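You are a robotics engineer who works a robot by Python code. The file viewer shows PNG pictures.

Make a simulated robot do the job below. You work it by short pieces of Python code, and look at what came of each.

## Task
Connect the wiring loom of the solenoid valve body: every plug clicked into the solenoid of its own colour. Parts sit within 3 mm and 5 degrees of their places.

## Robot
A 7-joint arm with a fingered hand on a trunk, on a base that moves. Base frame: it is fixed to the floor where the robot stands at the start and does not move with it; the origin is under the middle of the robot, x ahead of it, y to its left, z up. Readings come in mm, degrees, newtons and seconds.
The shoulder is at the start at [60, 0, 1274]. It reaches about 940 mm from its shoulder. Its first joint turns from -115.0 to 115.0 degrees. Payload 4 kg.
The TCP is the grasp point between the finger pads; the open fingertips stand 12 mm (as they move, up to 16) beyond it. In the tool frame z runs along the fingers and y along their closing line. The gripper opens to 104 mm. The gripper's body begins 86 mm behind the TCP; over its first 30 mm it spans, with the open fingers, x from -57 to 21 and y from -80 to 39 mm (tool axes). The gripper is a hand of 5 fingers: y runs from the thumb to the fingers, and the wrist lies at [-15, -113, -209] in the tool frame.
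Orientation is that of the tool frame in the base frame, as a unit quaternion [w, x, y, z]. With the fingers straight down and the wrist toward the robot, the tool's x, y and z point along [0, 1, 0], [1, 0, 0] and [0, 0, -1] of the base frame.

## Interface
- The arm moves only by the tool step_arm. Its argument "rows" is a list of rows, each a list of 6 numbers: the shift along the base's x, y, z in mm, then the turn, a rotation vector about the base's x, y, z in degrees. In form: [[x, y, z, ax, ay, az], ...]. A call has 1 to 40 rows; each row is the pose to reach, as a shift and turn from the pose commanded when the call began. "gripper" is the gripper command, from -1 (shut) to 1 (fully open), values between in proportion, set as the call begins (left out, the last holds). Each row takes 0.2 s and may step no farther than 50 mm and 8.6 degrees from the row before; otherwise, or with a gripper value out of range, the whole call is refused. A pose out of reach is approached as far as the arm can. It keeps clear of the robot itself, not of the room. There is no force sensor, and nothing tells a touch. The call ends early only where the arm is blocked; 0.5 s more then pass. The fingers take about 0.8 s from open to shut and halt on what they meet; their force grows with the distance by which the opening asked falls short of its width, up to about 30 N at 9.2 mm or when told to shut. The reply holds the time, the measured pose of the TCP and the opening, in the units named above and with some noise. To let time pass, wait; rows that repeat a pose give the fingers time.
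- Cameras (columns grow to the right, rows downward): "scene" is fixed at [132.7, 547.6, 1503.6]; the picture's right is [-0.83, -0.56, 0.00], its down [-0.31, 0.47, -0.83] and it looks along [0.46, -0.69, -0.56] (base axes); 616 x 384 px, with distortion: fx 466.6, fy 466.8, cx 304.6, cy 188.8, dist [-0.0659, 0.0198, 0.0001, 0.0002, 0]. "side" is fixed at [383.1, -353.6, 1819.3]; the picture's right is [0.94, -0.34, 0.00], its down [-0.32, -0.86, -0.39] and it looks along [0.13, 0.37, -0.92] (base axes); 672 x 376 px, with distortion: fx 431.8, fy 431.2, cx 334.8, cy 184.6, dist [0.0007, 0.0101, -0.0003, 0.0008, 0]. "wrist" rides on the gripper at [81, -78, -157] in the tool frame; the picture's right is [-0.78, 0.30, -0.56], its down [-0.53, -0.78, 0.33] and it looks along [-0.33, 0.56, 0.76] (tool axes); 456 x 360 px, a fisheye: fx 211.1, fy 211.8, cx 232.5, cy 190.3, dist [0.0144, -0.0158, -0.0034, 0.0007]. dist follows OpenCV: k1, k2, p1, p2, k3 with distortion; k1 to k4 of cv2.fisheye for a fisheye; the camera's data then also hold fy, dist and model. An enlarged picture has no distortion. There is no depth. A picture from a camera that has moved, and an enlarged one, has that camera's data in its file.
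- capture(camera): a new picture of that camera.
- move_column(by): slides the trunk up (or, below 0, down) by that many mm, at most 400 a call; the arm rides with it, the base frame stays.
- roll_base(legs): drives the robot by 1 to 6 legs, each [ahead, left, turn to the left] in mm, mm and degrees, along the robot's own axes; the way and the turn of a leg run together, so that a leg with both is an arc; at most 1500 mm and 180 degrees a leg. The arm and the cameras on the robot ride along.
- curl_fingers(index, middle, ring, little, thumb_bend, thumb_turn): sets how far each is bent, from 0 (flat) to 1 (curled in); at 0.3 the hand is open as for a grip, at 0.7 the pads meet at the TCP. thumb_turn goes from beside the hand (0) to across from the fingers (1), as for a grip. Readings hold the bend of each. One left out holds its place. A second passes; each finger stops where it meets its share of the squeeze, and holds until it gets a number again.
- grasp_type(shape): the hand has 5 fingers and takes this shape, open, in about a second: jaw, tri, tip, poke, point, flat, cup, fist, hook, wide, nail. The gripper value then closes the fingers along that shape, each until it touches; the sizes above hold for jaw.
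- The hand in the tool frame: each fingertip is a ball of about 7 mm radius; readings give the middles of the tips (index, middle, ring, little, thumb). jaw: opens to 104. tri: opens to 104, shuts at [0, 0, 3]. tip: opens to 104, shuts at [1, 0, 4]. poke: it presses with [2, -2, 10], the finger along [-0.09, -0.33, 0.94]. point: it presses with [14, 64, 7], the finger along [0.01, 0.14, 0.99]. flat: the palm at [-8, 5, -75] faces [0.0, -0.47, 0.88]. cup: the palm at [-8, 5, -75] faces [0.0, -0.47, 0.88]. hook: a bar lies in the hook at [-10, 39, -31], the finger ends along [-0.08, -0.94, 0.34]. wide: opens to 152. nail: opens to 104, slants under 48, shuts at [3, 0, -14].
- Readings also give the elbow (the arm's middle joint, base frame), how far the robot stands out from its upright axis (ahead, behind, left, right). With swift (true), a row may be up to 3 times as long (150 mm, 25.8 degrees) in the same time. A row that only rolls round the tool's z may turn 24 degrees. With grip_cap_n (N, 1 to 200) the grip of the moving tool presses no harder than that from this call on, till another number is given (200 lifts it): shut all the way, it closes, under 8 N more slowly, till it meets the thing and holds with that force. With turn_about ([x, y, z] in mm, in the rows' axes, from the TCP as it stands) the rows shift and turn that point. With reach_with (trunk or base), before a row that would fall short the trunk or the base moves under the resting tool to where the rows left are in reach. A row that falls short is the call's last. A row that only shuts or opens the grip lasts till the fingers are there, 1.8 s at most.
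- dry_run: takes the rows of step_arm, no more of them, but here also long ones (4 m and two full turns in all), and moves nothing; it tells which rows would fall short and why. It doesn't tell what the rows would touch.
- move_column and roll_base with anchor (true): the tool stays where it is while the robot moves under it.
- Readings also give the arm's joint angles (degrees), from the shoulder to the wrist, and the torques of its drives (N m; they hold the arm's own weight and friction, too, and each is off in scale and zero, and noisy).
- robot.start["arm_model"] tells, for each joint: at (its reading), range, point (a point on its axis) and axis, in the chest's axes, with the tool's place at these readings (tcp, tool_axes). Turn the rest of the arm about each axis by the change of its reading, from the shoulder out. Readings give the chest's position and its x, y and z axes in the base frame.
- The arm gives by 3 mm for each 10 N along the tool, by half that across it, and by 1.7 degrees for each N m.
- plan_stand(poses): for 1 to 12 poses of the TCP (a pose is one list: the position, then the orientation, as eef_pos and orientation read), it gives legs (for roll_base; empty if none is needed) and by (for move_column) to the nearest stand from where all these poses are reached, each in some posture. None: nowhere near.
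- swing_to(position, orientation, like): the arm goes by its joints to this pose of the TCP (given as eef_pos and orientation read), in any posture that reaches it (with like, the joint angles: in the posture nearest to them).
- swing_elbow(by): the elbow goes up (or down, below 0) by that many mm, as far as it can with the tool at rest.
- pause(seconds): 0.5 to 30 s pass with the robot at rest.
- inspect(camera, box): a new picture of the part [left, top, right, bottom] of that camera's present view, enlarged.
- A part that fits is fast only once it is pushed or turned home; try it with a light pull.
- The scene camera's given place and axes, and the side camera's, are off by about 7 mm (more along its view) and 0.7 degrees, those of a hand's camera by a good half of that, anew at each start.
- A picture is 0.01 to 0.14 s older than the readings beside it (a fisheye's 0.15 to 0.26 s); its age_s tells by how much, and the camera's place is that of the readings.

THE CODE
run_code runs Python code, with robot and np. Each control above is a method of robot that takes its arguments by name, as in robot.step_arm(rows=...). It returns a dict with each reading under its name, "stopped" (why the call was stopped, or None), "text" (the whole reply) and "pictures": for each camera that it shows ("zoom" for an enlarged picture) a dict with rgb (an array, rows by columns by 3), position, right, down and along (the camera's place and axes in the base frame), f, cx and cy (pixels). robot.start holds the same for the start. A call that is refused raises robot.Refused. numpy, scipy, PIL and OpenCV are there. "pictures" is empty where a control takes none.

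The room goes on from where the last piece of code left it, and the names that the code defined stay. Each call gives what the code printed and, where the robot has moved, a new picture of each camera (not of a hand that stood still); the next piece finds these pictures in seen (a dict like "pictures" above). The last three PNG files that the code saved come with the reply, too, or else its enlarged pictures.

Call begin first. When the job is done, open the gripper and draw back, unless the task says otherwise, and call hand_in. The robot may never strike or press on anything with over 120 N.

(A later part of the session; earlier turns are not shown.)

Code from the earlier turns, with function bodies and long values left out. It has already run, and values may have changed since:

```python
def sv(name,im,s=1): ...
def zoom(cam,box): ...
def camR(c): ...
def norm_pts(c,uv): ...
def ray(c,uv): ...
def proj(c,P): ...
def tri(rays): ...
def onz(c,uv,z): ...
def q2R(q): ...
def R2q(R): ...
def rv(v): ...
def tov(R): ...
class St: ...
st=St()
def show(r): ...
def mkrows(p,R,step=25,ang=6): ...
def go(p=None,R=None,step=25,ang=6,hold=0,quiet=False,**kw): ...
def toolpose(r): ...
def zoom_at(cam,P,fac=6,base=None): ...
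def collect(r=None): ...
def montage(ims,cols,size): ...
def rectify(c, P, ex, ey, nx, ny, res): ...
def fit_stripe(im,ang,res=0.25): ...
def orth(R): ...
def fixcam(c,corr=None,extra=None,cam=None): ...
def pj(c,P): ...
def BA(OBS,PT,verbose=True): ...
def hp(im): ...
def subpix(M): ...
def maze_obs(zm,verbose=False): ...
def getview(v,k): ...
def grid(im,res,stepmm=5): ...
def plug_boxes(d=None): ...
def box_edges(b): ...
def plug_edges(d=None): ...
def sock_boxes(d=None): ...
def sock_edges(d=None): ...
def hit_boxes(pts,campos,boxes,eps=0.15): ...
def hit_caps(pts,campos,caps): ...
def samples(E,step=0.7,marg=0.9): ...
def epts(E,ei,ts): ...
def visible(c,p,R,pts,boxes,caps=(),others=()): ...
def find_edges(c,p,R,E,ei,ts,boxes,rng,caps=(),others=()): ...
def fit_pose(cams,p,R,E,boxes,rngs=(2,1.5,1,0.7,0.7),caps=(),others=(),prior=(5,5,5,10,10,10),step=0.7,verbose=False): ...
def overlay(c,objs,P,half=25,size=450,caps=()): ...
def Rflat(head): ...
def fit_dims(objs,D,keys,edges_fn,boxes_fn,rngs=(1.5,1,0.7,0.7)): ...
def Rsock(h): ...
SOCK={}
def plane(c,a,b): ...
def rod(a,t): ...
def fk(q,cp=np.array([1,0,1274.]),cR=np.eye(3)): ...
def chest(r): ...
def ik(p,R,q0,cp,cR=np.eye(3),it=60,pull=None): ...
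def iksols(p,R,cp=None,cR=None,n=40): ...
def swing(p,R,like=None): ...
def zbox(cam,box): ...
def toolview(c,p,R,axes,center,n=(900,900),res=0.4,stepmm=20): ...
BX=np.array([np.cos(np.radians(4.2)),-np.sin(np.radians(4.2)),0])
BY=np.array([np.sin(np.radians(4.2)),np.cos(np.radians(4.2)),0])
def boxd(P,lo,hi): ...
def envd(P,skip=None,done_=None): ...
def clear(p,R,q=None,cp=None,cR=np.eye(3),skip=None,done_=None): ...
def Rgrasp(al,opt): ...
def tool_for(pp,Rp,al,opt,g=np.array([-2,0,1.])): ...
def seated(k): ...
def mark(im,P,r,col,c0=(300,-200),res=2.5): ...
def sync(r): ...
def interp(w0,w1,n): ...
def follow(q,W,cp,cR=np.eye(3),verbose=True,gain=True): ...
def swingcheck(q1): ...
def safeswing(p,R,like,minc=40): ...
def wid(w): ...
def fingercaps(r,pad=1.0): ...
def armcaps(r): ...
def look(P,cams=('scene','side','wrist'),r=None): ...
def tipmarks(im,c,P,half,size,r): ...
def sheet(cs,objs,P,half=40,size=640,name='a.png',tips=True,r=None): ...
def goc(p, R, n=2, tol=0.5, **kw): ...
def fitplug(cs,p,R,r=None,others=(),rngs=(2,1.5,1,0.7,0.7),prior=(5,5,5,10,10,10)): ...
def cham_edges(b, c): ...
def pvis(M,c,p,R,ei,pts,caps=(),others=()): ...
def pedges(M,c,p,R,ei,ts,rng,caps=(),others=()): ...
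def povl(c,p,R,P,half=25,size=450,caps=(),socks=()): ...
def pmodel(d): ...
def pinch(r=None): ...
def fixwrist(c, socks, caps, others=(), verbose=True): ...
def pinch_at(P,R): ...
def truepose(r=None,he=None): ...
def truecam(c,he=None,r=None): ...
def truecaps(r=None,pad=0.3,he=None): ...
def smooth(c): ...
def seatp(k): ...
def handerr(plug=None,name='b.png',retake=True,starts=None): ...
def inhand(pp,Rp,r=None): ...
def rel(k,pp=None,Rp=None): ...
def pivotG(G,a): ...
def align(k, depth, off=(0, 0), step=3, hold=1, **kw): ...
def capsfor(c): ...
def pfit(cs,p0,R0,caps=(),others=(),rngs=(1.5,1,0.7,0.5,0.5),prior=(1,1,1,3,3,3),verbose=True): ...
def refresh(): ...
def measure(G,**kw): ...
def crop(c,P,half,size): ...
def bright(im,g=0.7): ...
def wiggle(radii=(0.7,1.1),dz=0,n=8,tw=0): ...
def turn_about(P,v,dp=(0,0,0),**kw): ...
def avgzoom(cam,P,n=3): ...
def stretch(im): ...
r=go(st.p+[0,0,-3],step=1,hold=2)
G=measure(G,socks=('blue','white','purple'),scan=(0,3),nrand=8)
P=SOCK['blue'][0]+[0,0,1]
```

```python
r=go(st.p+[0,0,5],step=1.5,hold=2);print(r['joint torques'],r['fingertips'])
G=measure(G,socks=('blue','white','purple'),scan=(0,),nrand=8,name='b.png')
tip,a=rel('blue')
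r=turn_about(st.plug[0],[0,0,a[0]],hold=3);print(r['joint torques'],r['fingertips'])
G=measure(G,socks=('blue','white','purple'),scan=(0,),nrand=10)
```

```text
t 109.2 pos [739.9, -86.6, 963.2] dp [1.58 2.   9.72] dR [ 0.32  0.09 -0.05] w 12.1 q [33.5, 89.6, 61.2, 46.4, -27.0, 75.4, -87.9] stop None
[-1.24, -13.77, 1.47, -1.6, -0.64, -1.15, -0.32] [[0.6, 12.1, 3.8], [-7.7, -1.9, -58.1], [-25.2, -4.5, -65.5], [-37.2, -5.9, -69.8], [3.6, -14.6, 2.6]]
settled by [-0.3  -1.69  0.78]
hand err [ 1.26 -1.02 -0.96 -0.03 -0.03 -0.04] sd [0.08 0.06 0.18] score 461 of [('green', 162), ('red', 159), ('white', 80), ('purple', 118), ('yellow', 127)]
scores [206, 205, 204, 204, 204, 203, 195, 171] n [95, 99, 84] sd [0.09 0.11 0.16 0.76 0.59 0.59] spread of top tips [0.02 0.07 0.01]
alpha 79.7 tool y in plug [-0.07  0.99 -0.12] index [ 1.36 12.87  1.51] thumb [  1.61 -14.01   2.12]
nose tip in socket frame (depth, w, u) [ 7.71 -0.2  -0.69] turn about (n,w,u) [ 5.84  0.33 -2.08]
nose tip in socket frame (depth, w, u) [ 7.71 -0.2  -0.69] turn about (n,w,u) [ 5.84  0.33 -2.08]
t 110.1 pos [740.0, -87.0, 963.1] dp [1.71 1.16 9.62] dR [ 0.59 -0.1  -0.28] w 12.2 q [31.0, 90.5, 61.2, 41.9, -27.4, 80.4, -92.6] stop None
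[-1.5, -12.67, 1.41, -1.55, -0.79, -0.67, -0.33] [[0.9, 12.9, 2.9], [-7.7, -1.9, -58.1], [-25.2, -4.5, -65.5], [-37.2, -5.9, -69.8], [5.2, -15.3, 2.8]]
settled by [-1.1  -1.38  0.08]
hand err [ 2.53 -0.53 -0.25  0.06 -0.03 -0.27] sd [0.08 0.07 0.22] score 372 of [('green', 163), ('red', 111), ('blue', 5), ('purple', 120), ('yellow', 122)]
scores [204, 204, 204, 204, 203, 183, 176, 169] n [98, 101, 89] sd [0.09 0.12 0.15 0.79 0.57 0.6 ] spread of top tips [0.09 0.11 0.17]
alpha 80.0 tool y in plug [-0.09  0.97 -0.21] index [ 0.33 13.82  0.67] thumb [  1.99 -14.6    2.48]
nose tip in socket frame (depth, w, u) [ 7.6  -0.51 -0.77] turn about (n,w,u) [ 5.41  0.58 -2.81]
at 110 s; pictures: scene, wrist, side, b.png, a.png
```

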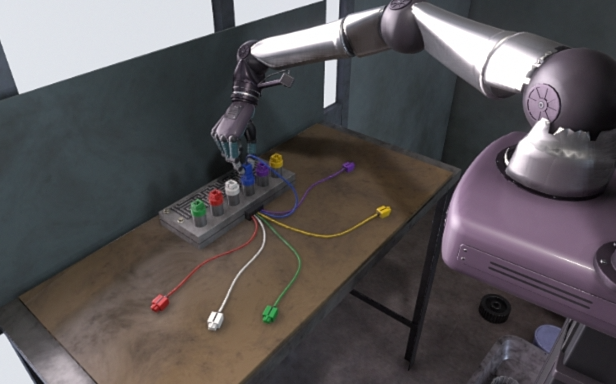

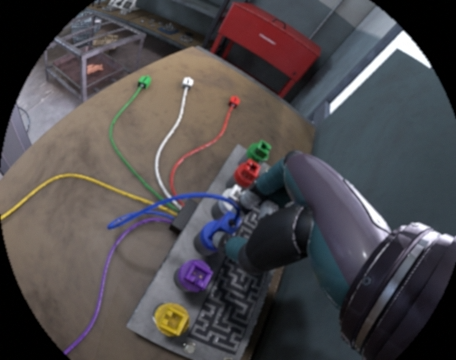

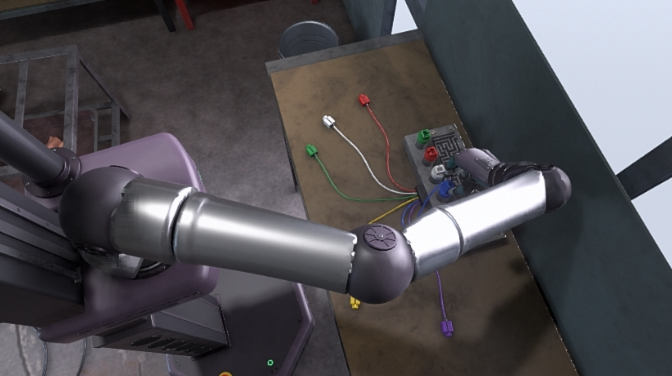

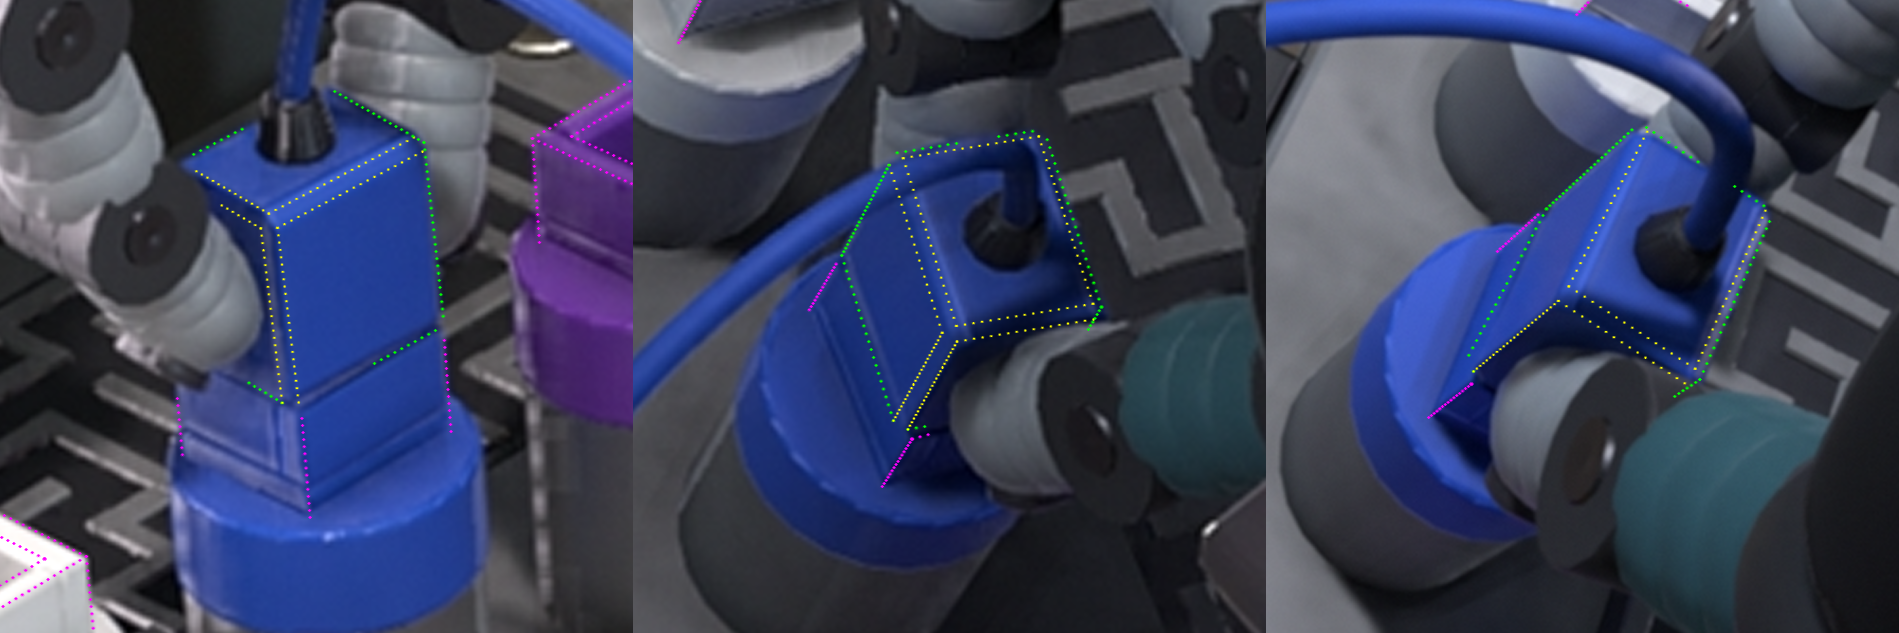

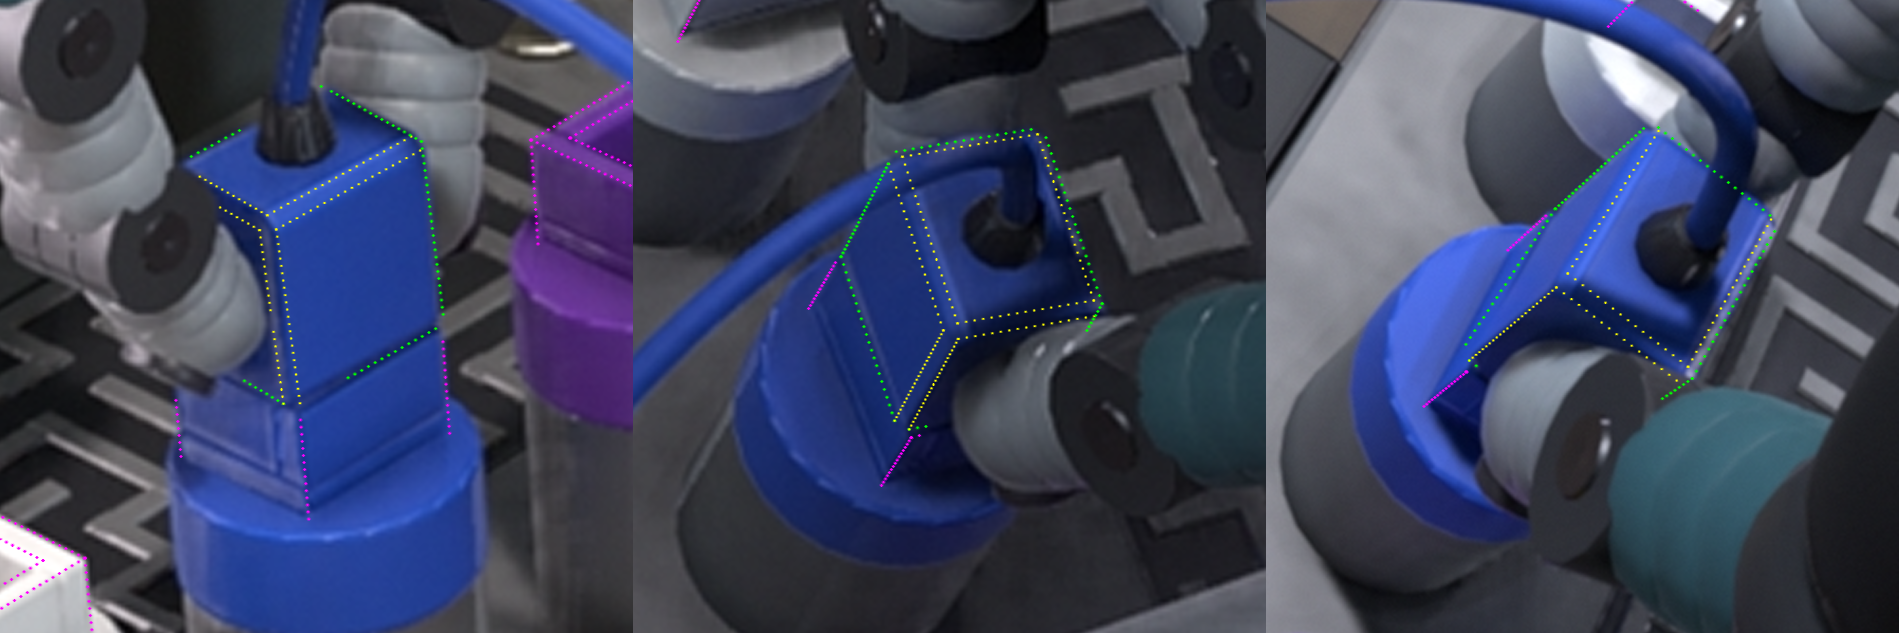

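```python
r=go(st.p+[0,0,9.5],step=1.5,hold=3);print(r['joint torques'],r['fingertips'])
G=measure(G,socks=('blue','white','purple'),scan=(0,),nrand=12)
```

```text
t 112.2 pos [739.2, -88.0, 963.8] dp [0.91 0.16 0.82] dR [ 0.25  0.01 -0.24] w 12.1 q [31.5, 90.0, 61.1, 43.1, -27.4, 80.1, -92.4] stop None
[0.13, -20.89, 4.66, -2.17, 0.57, 0.82, 0.08] [[1.3, 12.1, 3.8], [-7.7, -1.9, -58.1], [-25.2, -4.5, -65.5], [-37.2, -5.9, -69.8], [3.5, -15.3, 1.6]]
settled by [ 0.93 -1.63  0.6 ]
hand err [ 0.76  0.57 -0.31  0.03 -0.02 -0.07] sd [0.08 0.07 0.22] score 376 of [('green', 163), ('red', 108), ('blue', 19), ('purple', 123), ('yellow', 119)]
scores [195, 195, 194, 194, 194, 191, 190, 183] n [87, 92, 81] sd [0.09 0.12 0.15 0.77 0.58 0.63] spread of top tips [0.07 0.07 0.03]
alpha 79.6 tool y in plug [-0.09  0.97 -0.2 ] index [ 0.14 12.91 -0.03] thumb [  0.08 -14.4    3.83]
nose tip in socket frame (depth, w, u) [ 7.5  -0.81 -0.76] turn about (n,w,u) [ 4.85  0.16 -3.06]
at 112 s; pictures: scene, wrist, side, a.png
```

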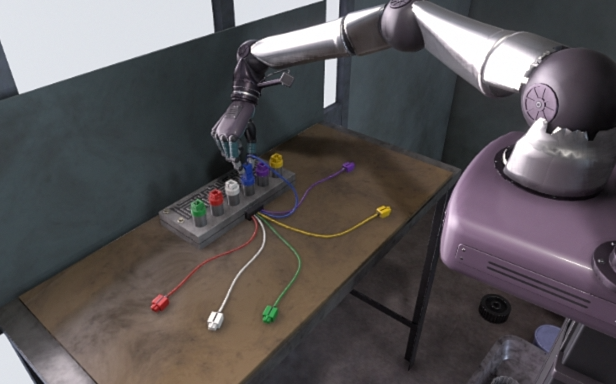

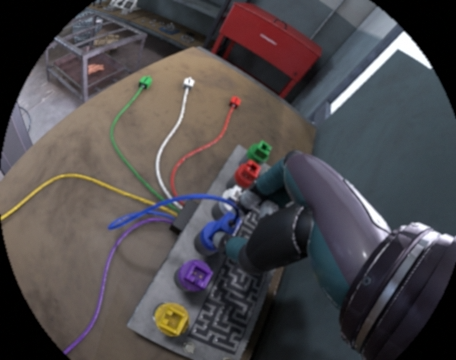

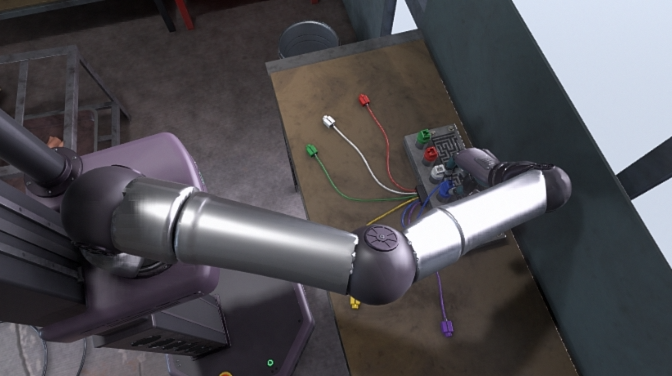

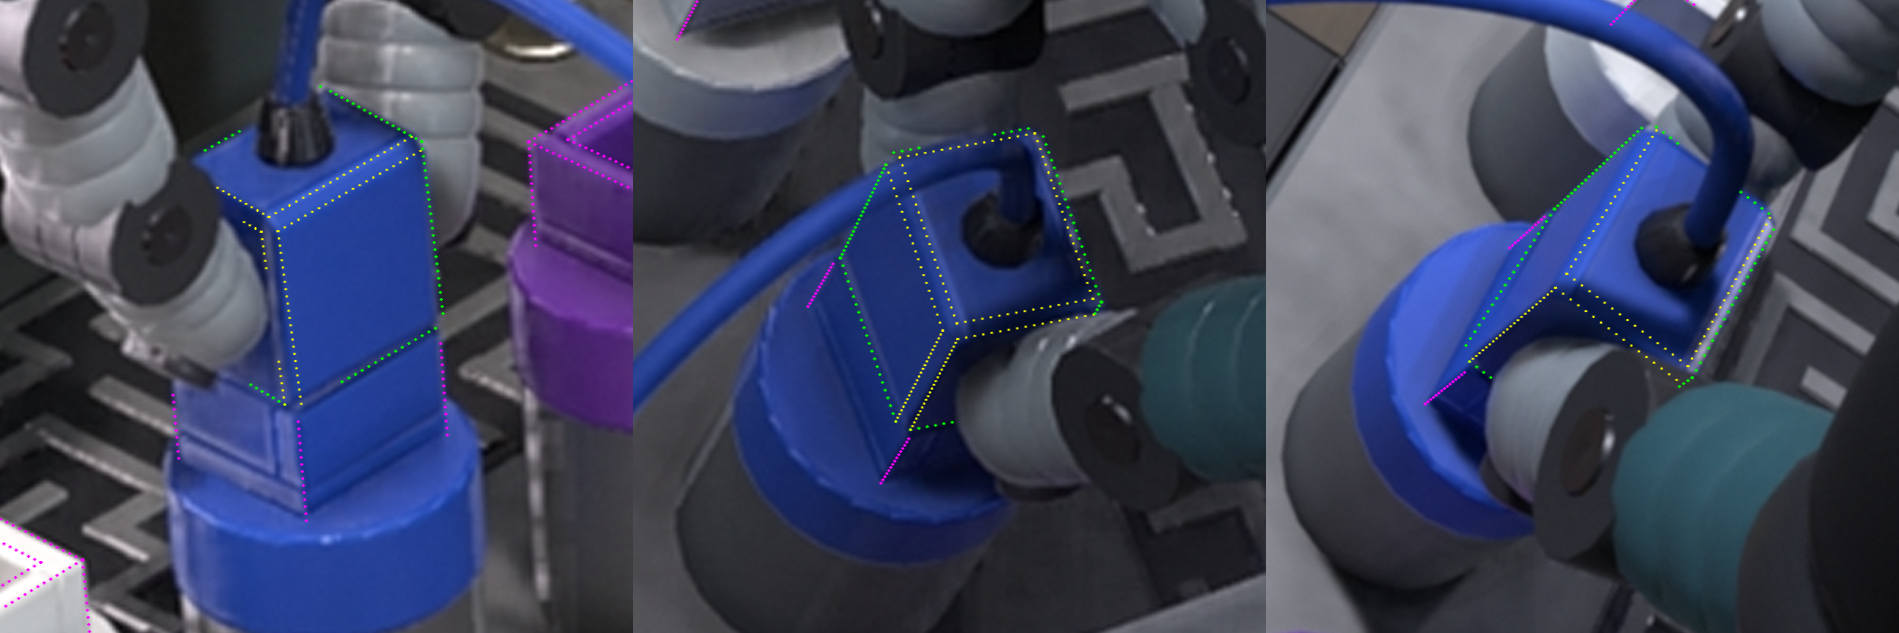

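```python
r=go(gripper=wid(28),hold=5);print(r['fingertips'])
r=turn_about(st.plug[0],[0,0,-5.84],hold=2)
def measure_free(k,guess=None,**kw):
    refresh();p,R=truepose();pp,Rp=guess or st.plug
    return measure((R.T@(pp-p),R.T@Rp),socks=(k,),scan=(0,),**kw)
G=measure_free('blue',nrand=12)
```

```text
t 114.2 pos [737.6, -88.3, 962.1] dp [-0.69 -0.14 -0.88] dR [ 0.24  0.13 -0.24] w 30.0 q [31.6, 90.0, 61.1, 43.2, -27.5, 80.0, -92.3] stop None
[[0.1, 20.5, 4.4], [-6.9, -4.3, -46.9], [-25.3, -6.4, -54.7], [-35.7, -8.7, -62.1], [-0.2, -22.7, 3.4]]
t 115.2 pos [737.6, -88.4, 962.3] dp [-0.88 -0.03 -0.68] dR [0.1  0.09 0.08] w 30.0 q [34.3, 88.6, 61.4, 48.1, -27.2, 75.1, -87.2] stop None
settled by [0.52 0.18 0.31]
hand err [ 2.61  0.97 -1.53  0.15 -0.02 -0.04] sd [0.09 0.09 0.23] score 282 of [('green', 161), ('red', 146), ('blue', 4), ('purple', 77), ('yellow', 84)]
scores [205, 203, 203, 201, 188, 187, 187, 184] n [113, 89, 101] sd [0.09 0.11 0.15 0.78 0.54 0.65] spread of top tips [0.13 0.27 0.16]
alpha 76.4 tool y in plug [-0.12  0.99 -0.08] index [ 3.35 23.34  1.51] thumb [  7.83 -19.43   5.66]
nose tip in socket frame (depth, w, u) [ 6.57 -0.95 -0.19] turn about (n,w,u) [ 3.78 -2.88 -4.98]
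at 115 s; pictures: scene, wrist, side, a.png
```

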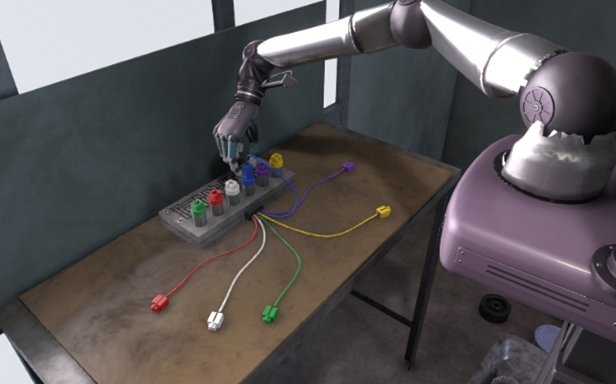

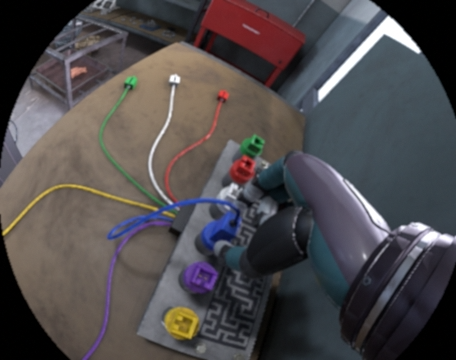

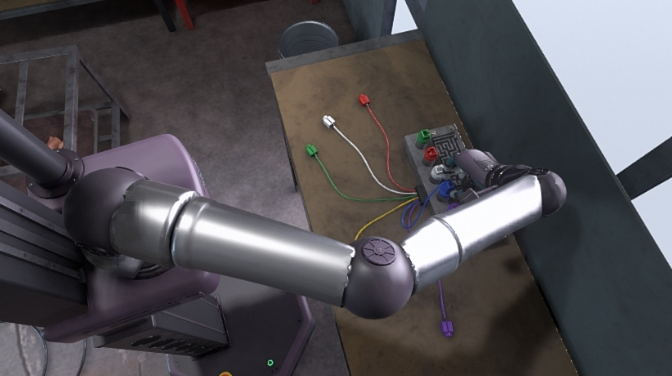

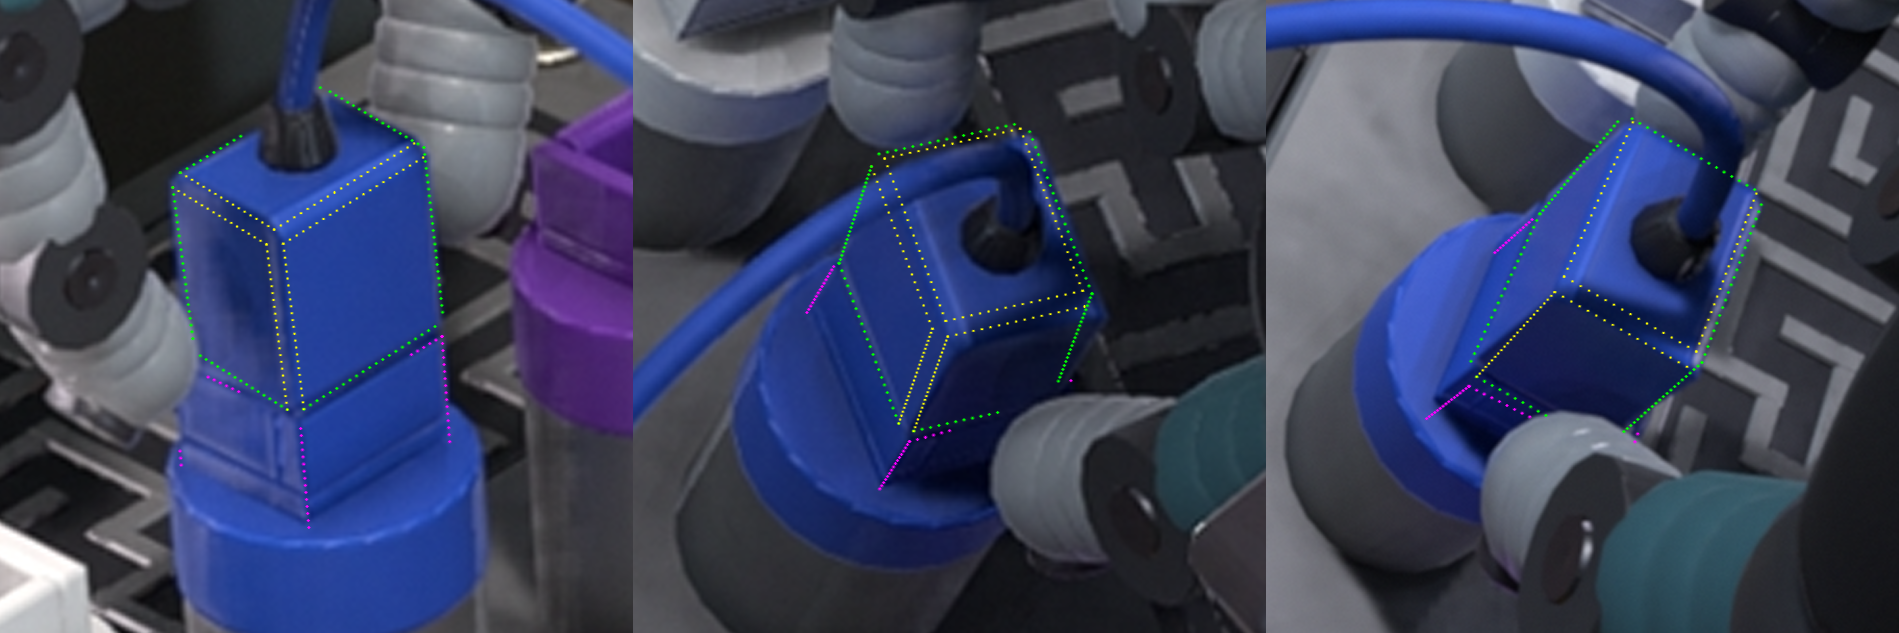

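```python
_handerr=handerr
def handerr(plug=None,name=None,retake=True,starts=None):
    if starts is None:
        pm=toolpose(st.last)[0];b=np.r_[st.p+st.off-pm,0,0,0]
        starts=[st.he.copy(),b,b+[0,0,1.5,0,0,0],b+[0,0,-1.5,0,0,0],b+[1,1,0,0,0,0],b+[-1,-1,0,0,0,0]]
    return _handerr(plug,name,retake,starts)
st.off=np.array([1.0,-1.0,-0.5])
G=measure(G,socks=('blue',),scan=(0,),retake=False,nrand=12,name='b.png')
def setoff(): st.off=truepose()[0]-st.p;print('offset true - commanded',st.off)
setoff()
SEAT=11.2
PIN=np.array([0.3,-1.0,3.6])
pt,Rt=tool_for(*seated('blue'),90,'A',np.array([-1.5,0,-0.3]))
Rcorr=truepose()[1]@st.R.T
r=go(pt-st.off,Rcorr.T@Rt,step=2,ang=2.5,hold=3)
G=measure_free('blue',nrand=10)
```

```text
hand err [ 2.14 -1.42  0.76  0.04 -0.03  0.08] sd [0.08 0.07 0.2 ] score 401 of [('green', 160), ('red', 149), ('blue', 23), ('purple', 112), ('yellow', 124)]
scores [232, 231, 230, 230, 226, 223, 204, 199] n [98, 117, 107] sd [0.08 0.09 0.14 0.64 0.55 0.68] spread of top tips [0.05 0.13 0.07]
alpha 78.6 tool y in plug [-0.09  0.99 -0.06] index [ 1.26 21.18  1.57] thumb [  4.27 -21.81   4.67]
nose tip in socket frame (depth, w, u) [ 7.18 -0.98 -0.28] turn about (n,w,u) [ 2.13 -0.88 -3.27]
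offset true - commanded [ 1.78 -1.28  0.39]
t 116.8 pos [737.4, -87.6, 964.9] dp [ 2.1   0.03 -1.61] dR [-0.03  0.31 -0.06] w 30.0 q [41.1, 84.0, 61.3, 63.8, -30.3, 59.4, -87.2] stop None
settled by [-2.56 -1.02  1.51]
hand err [ 1.95 -0.36  0.15 -0.06 -0.01 -0.11] sd [0.1  0.06 0.16] score 489 of [('green', 162), ('red', 160), ('white', 76), ('blue', 10), ('purple', 123), ('yellow', 139)]
scores [185, 184, 184, 182, 182, 182, 182, 172] n [95, 67, 96] sd [0.11 0.1  0.14 0.78 0.68 0.87] spread of top tips [0.27 0.17 0.08]
alpha 88.9 tool y in plug [-0.06  1.   -0.04] index [-1.24 21.35 -0.71] thumb [  0.19 -21.78   1.54]
nose tip in socket frame (depth, w, u) [ 7.25 -1.11 -0.42] turn about (n,w,u) [ 2.67 -0.79 -3.37]
at 117 s; pictures: scene, wrist, side, b.png, a.png
```

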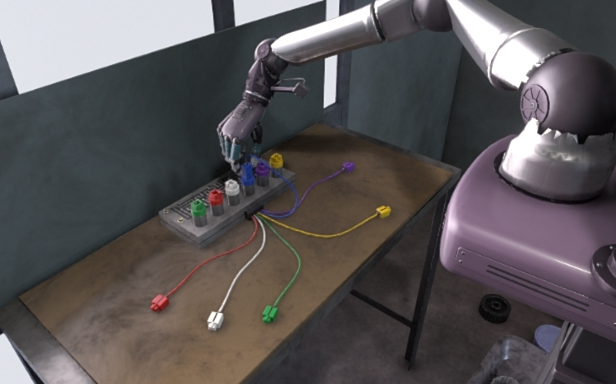

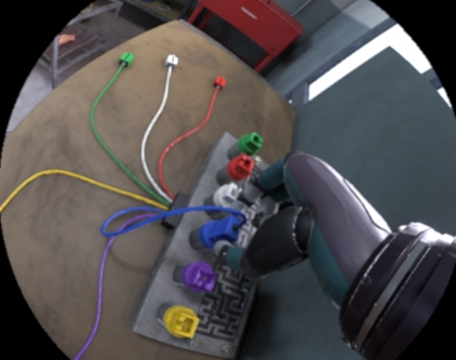

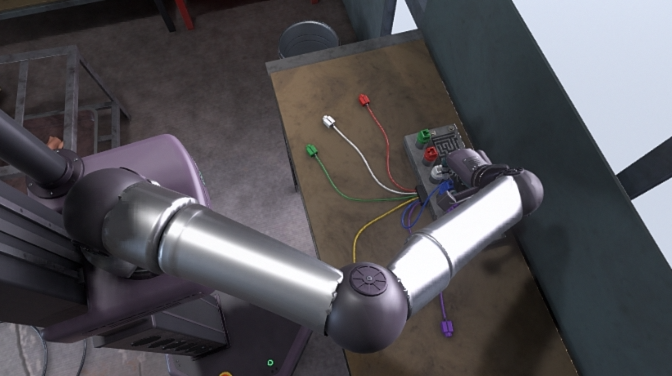

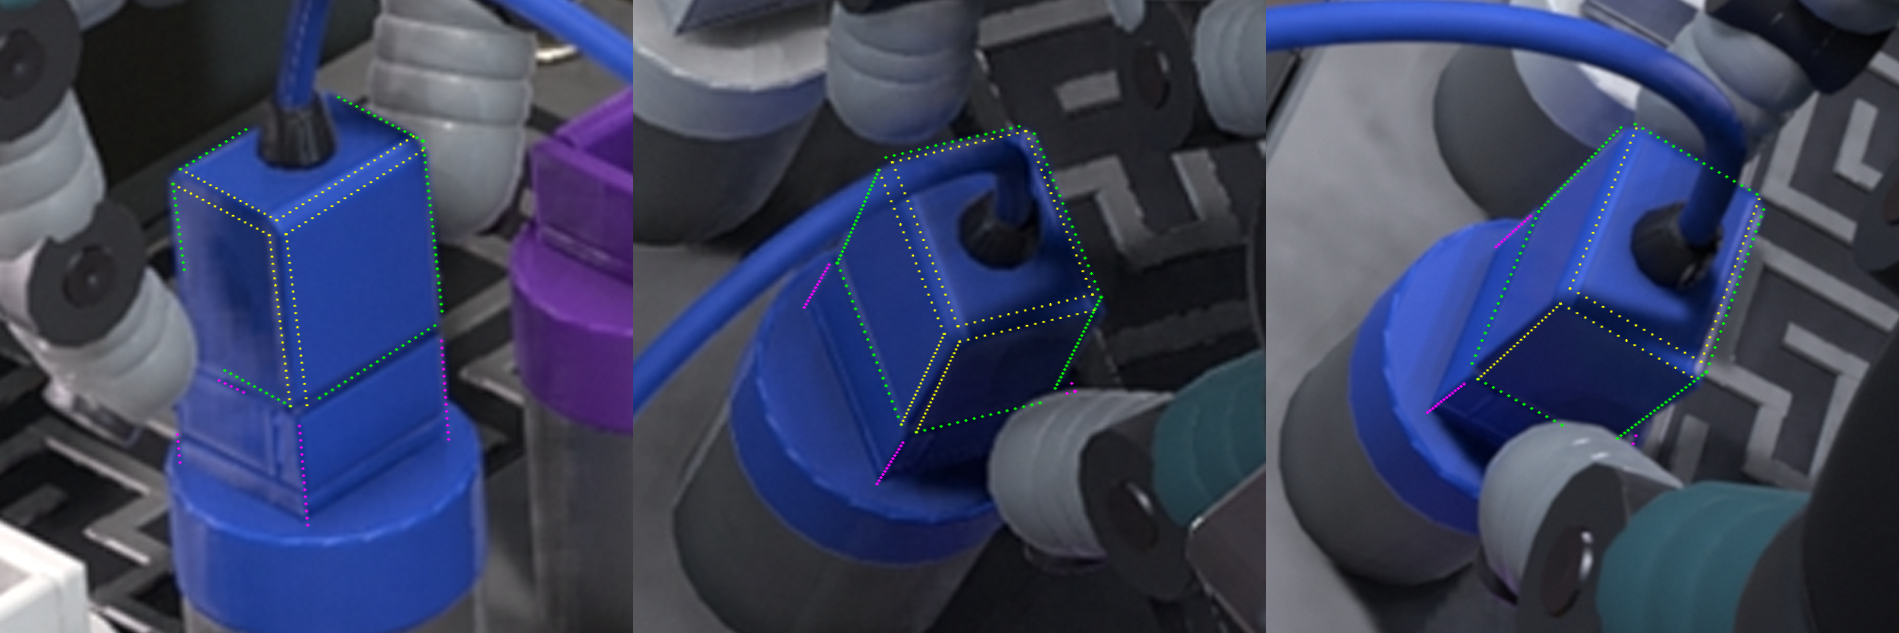

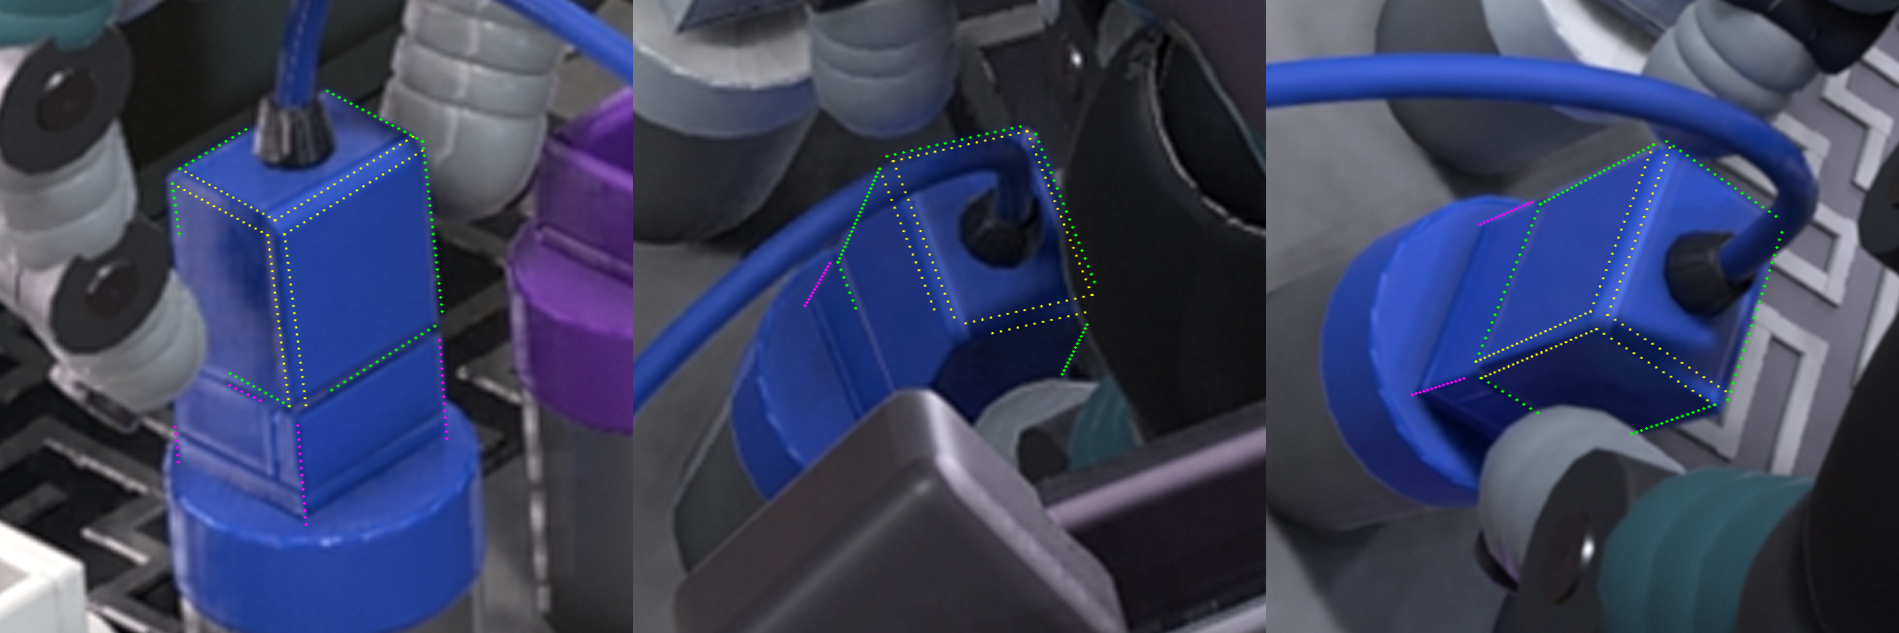

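```python
r=go(gripper=-1,grip_cap_n=22,hold=5);print(r['joint torques'],r['fingertips'])
z_neutral=st.p[2]
r=turn_about(st.plug[0],[0,0,2.5],hold=1)
r=go(st.p+[0,0,-11],step=1.5,hold=3);print(r['joint torques'],r['fingertips'])
G=measure_free('blue',nrand=10)
P=SOCK['blue'][0]+[0,0,1];sv('b.png',stretch(crop(avgzoom('scene',P,2),P,15,700)))
```

```text
t 119.0 pos [737.3, -87.5, 965.1] dp [ 2.    0.13 -1.41] dR [-0.03  0.31 -0.06] w 12.7 q [41.1, 84.0, 61.3, 63.8, -30.2, 59.4, -87.2] stop None
[0.22, -20.53, 6.99, -2.97, 0.7, 0.28, 0.01] [[1.2, 12.9, 3.9], [-8.4, -3.0, -57.9], [-24.9, -6.7, -65.2], [-36.4, -5.3, -69.3], [-0.5, -16.5, 3.1]]
t 119.7 pos [737.2, -87.6, 965.1] dp [ 1.99 -0.09 -1.41] dR [ 0.07  0.31 -0.26] w 12.7 q [40.5, 84.4, 61.6, 62.5, -30.3, 61.5, -89.2] stop None
t 121.9 pos [735.3, -87.2, 965.1] dp [0.09 0.31 9.59] dR [ 0.18  0.19 -0.26] w 13.2 q [40.1, 84.9, 61.4, 61.6, -30.2, 61.6, -89.6] stop None
[-0.87, -12.49, 0.87, -1.6, -0.86, -0.54, -0.25] [[1.2, 12.9, 3.9], [-7.9, -2.0, -58.9], [-25.3, -4.3, -66.9], [-37.1, -4.8, -71.1], [1.1, -15.4, 2.1]]
settled by [ 0.26 -1.55  0.51]
hand err [ 1.32 -0.29 -0.63 -0.06 -0.01  0.04] sd [0.1  0.06 0.16] score 493 of [('green', 158), ('red', 146), ('white', 70), ('blue', 11), ('purple', 125), ('yellow', 142)]
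scores [148, 147, 141, 140, 140, 139, 137, 137] n [62, 76, 86] sd [0.12 0.13 0.18 0.92 0.67 0.89] spread of top tips [0.18 0.24 0.14]
alpha 90.3 tool y in plug [-0.04  1.   -0.02] index [ 0.42 13.81 -1.19] thumb [ -0.26 -14.53  -0.5 ]
nose tip in socket frame (depth, w, u) [ 7.35 -0.79 -0.56] turn about (n,w,u) [-1.    0.33 -2.24]
at 122 s; pictures: scene, wrist, side, a.png, b.png
```

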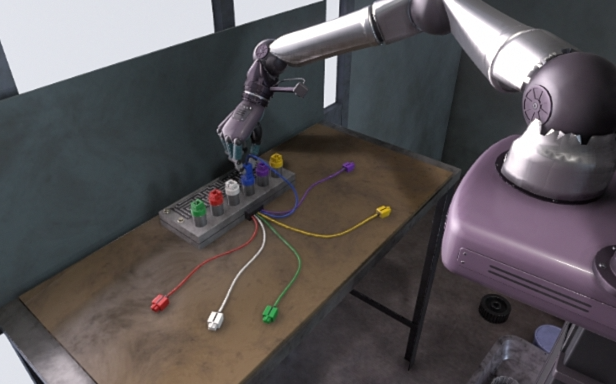

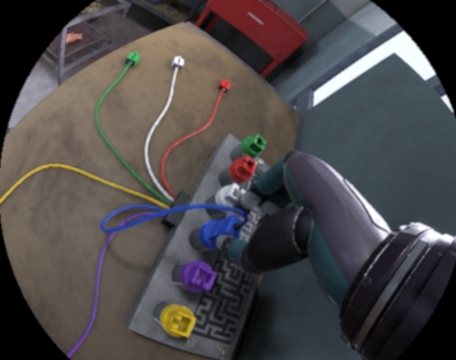

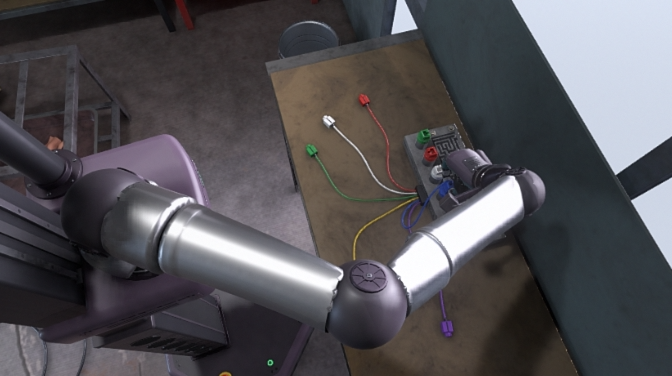

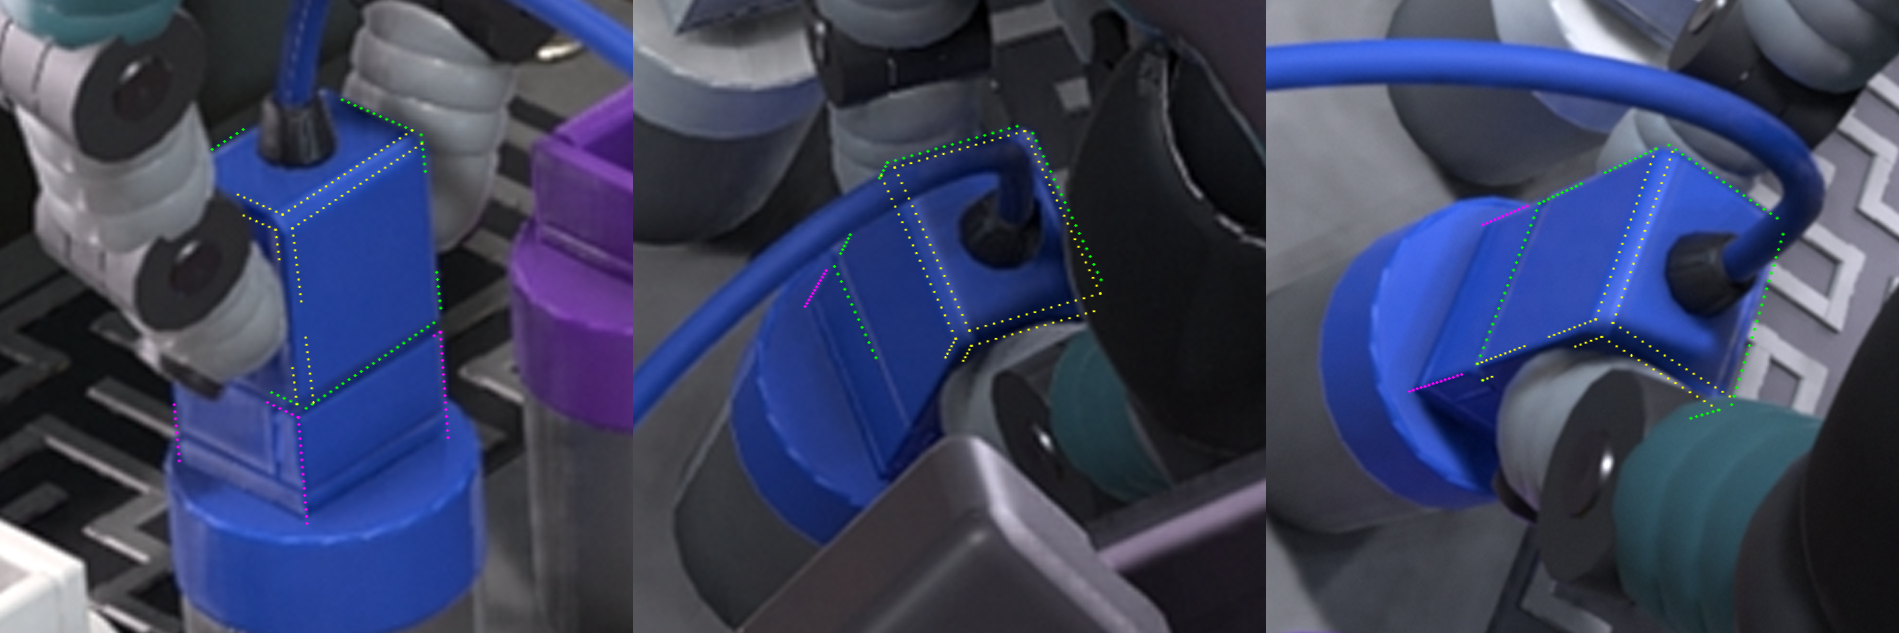

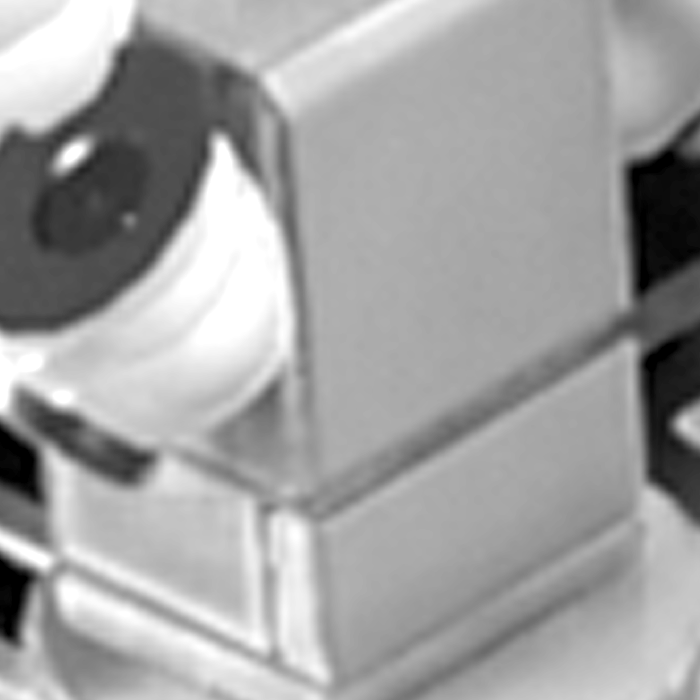

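```python
r=go(st.p-BY*1.3,step=0.7,hold=1,gripper=-1,grip_cap_n=30)
r=go(st.p+[0,0,-7],step=1.2,hold=3);print(r['joint torques'],r['fingertips'])
G=measure_free('blue',nrand=10)
P=SOCK['blue'][0]+[0,0,1];sv('b.png',stretch(crop(avgzoom('scene',P,2),P,15,700)))
```

```text
t 122.6 pos [735.4, -87.5, 965.0] dp [0.29 1.31 9.49] dR [ 0.18  0.19 -0.26] w 12.2 q [40.1, 84.9, 61.4, 61.5, -30.1, 61.7, -89.7] stop None
t 124.5 pos [735.7, -87.0, 962.8] dp [ 0.59  1.81 14.29] dR [ 0.3  -0.04 -0.26] w 12.8 q [40.1, 85.2, 61.4, 61.3, -30.1, 61.5, -90.0] stop None
[-0.99, -8.2, -1.99, -0.77, -1.97, -0.75, -0.27] [[1.2, 12.9, 3.9], [-7.9, -2.0, -58.9], [-25.3, -4.3, -66.9], [-37.1, -4.8, -71.1], [1.1, -15.4, 2.1]]
settled by [ 0.22 -1.87 -0.38]
hand err [ 1.06 -0.52  1.25 -0.07 -0.01 -0.06] sd [0.1  0.06 0.17] score 481 of [('green', 160), ('red', 144), ('white', 69), ('blue', 10), ('purple', 122), ('yellow', 141)]
scores [154, 154, 154, 153, 153, 152, 151, 150] n [65, 77, 75] sd [0.11 0.13 0.16 0.89 0.67 0.81] spread of top tips [0.06 0.09 0.03]
alpha 88.7 tool y in plug [-0.06  1.   -0.07] index [ 1.35 13.36 -1.62] thumb [  1.23 -14.91   0.49]
nose tip in socket frame (depth, w, u) [ 7.45 -0.96 -0.2 ] turn about (n,w,u) [ 1.83 -1.28 -3.08]
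at 125 s; pictures: scene, wrist, side, a.png, b.png
```

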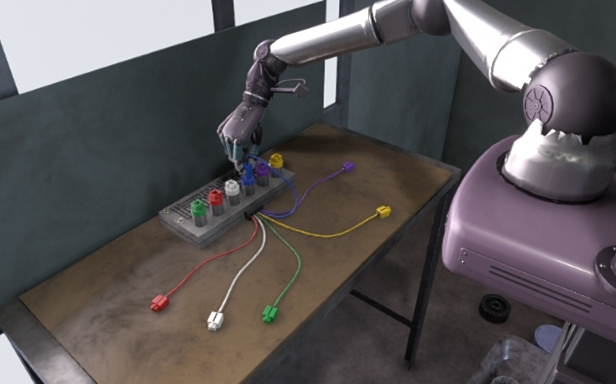

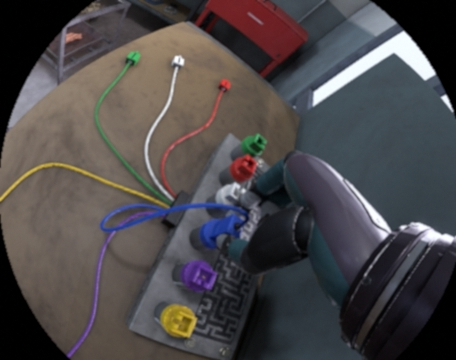

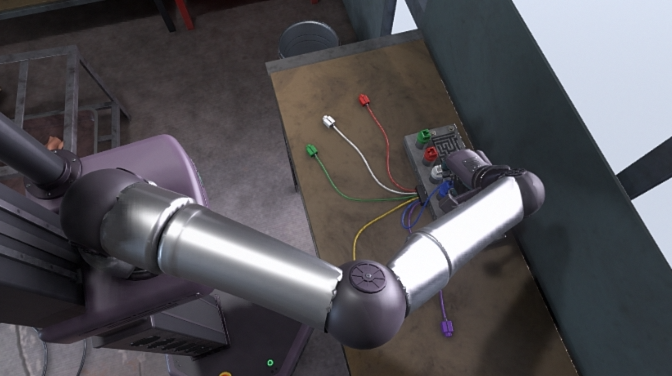

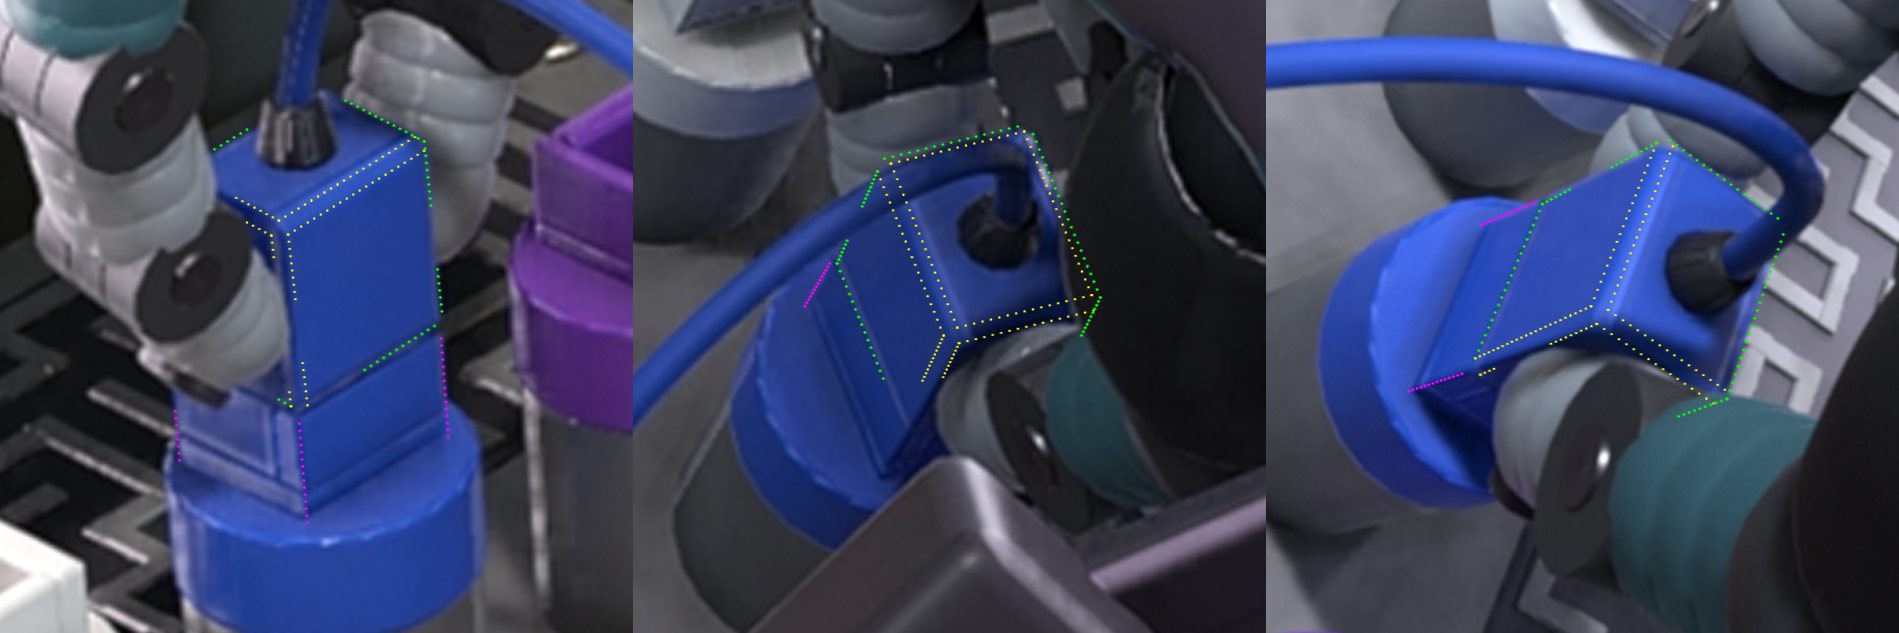

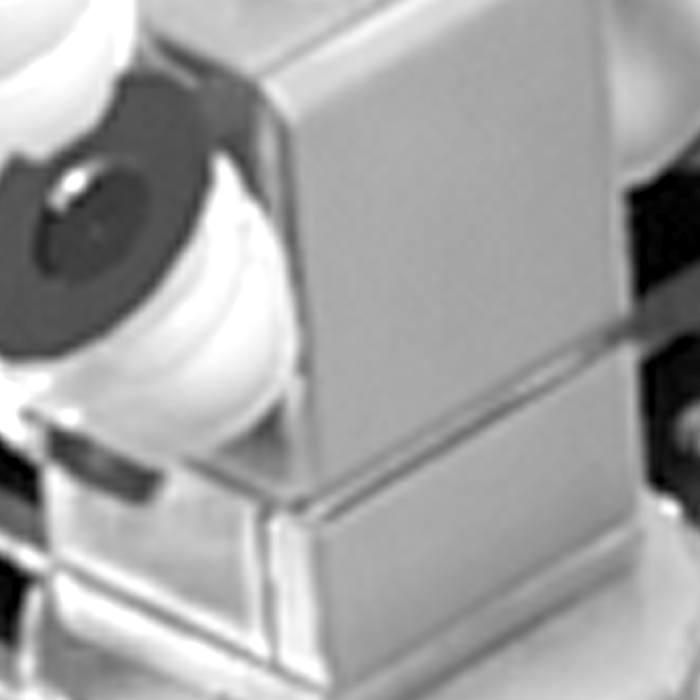

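```python
r=go(st.p+[0,0,16]+BY*0.8,step=2,hold=2,gripper=-1,grip_cap_n=22);print('neutral',r['joint torques'])
r=go(st.p+[0,0,7],step=1,hold=3);print('pull',r['joint torques'],r['fingertips'])
G=measure_free('blue',nrand=10)
P=SOCK['blue'][0]+[0,0,1];sv('b.png',stretch(crop(avgzoom('scene',P,2),P,15,700)))
```

```text
t 127.0 pos [736.5, -88.3, 965.1] dp [ 1.33 -0.29  0.59] dR [ 0.07  0.19 -0.15] w 13.4 q [40.4, 84.4, 61.2, 62.3, -29.9, 61.4, -89.5] stop None
neutral [0.03, -19.83, 5.36, -2.32, 0.48, 0.64, 0.12]
t 129.1 pos [735.5, -86.8, 969.5] dp [ 0.33  1.21 -2.01] dR [ 0.07  0.31 -0.03] w 12.9 q [40.5, 83.9, 61.3, 62.7, -29.8, 61.5, -89.3] stop None
pull [0.3, -24.82, 10.14, -3.37, 1.65, 0.58, 0.09] [[1.2, 12.9, 3.9], [-7.9, -2.0, -58.9], [-25.3, -4.3, -66.9], [-37.1, -4.8, -71.1], [0.4, -16.3, 1.8]]
settled by [ 0.29 -0.51 -0.54]
hand err [ 0.88 -1.44 -0.23 -0.01 -0.02 -0.06] sd [0.1  0.06 0.16] score 491 of [('green', 163), ('red', 147), ('white', 75), ('blue', 10), ('purple', 123), ('yellow', 139)]
scores [94, 94, 92, 91, 91, 86, 85, 83] n [32, 53, 46] sd [0.16 0.24 0.26 1.59 0.76 1.24] spread of top tips [0.44 0.75 0.47]
alpha 86.6 tool y in plug [0.07 1.   0.02] index [-2.05 15.84 -2.02] thumb [ -6.08 -13.16  -1.67]
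nose tip in socket frame (depth, w, u) [ 7.48 -0.27  1.9 ] turn about (n,w,u) [-3.58 -2.98  3.84]
at 129 s; pictures: scene, wrist, side, a.png, b.png
```

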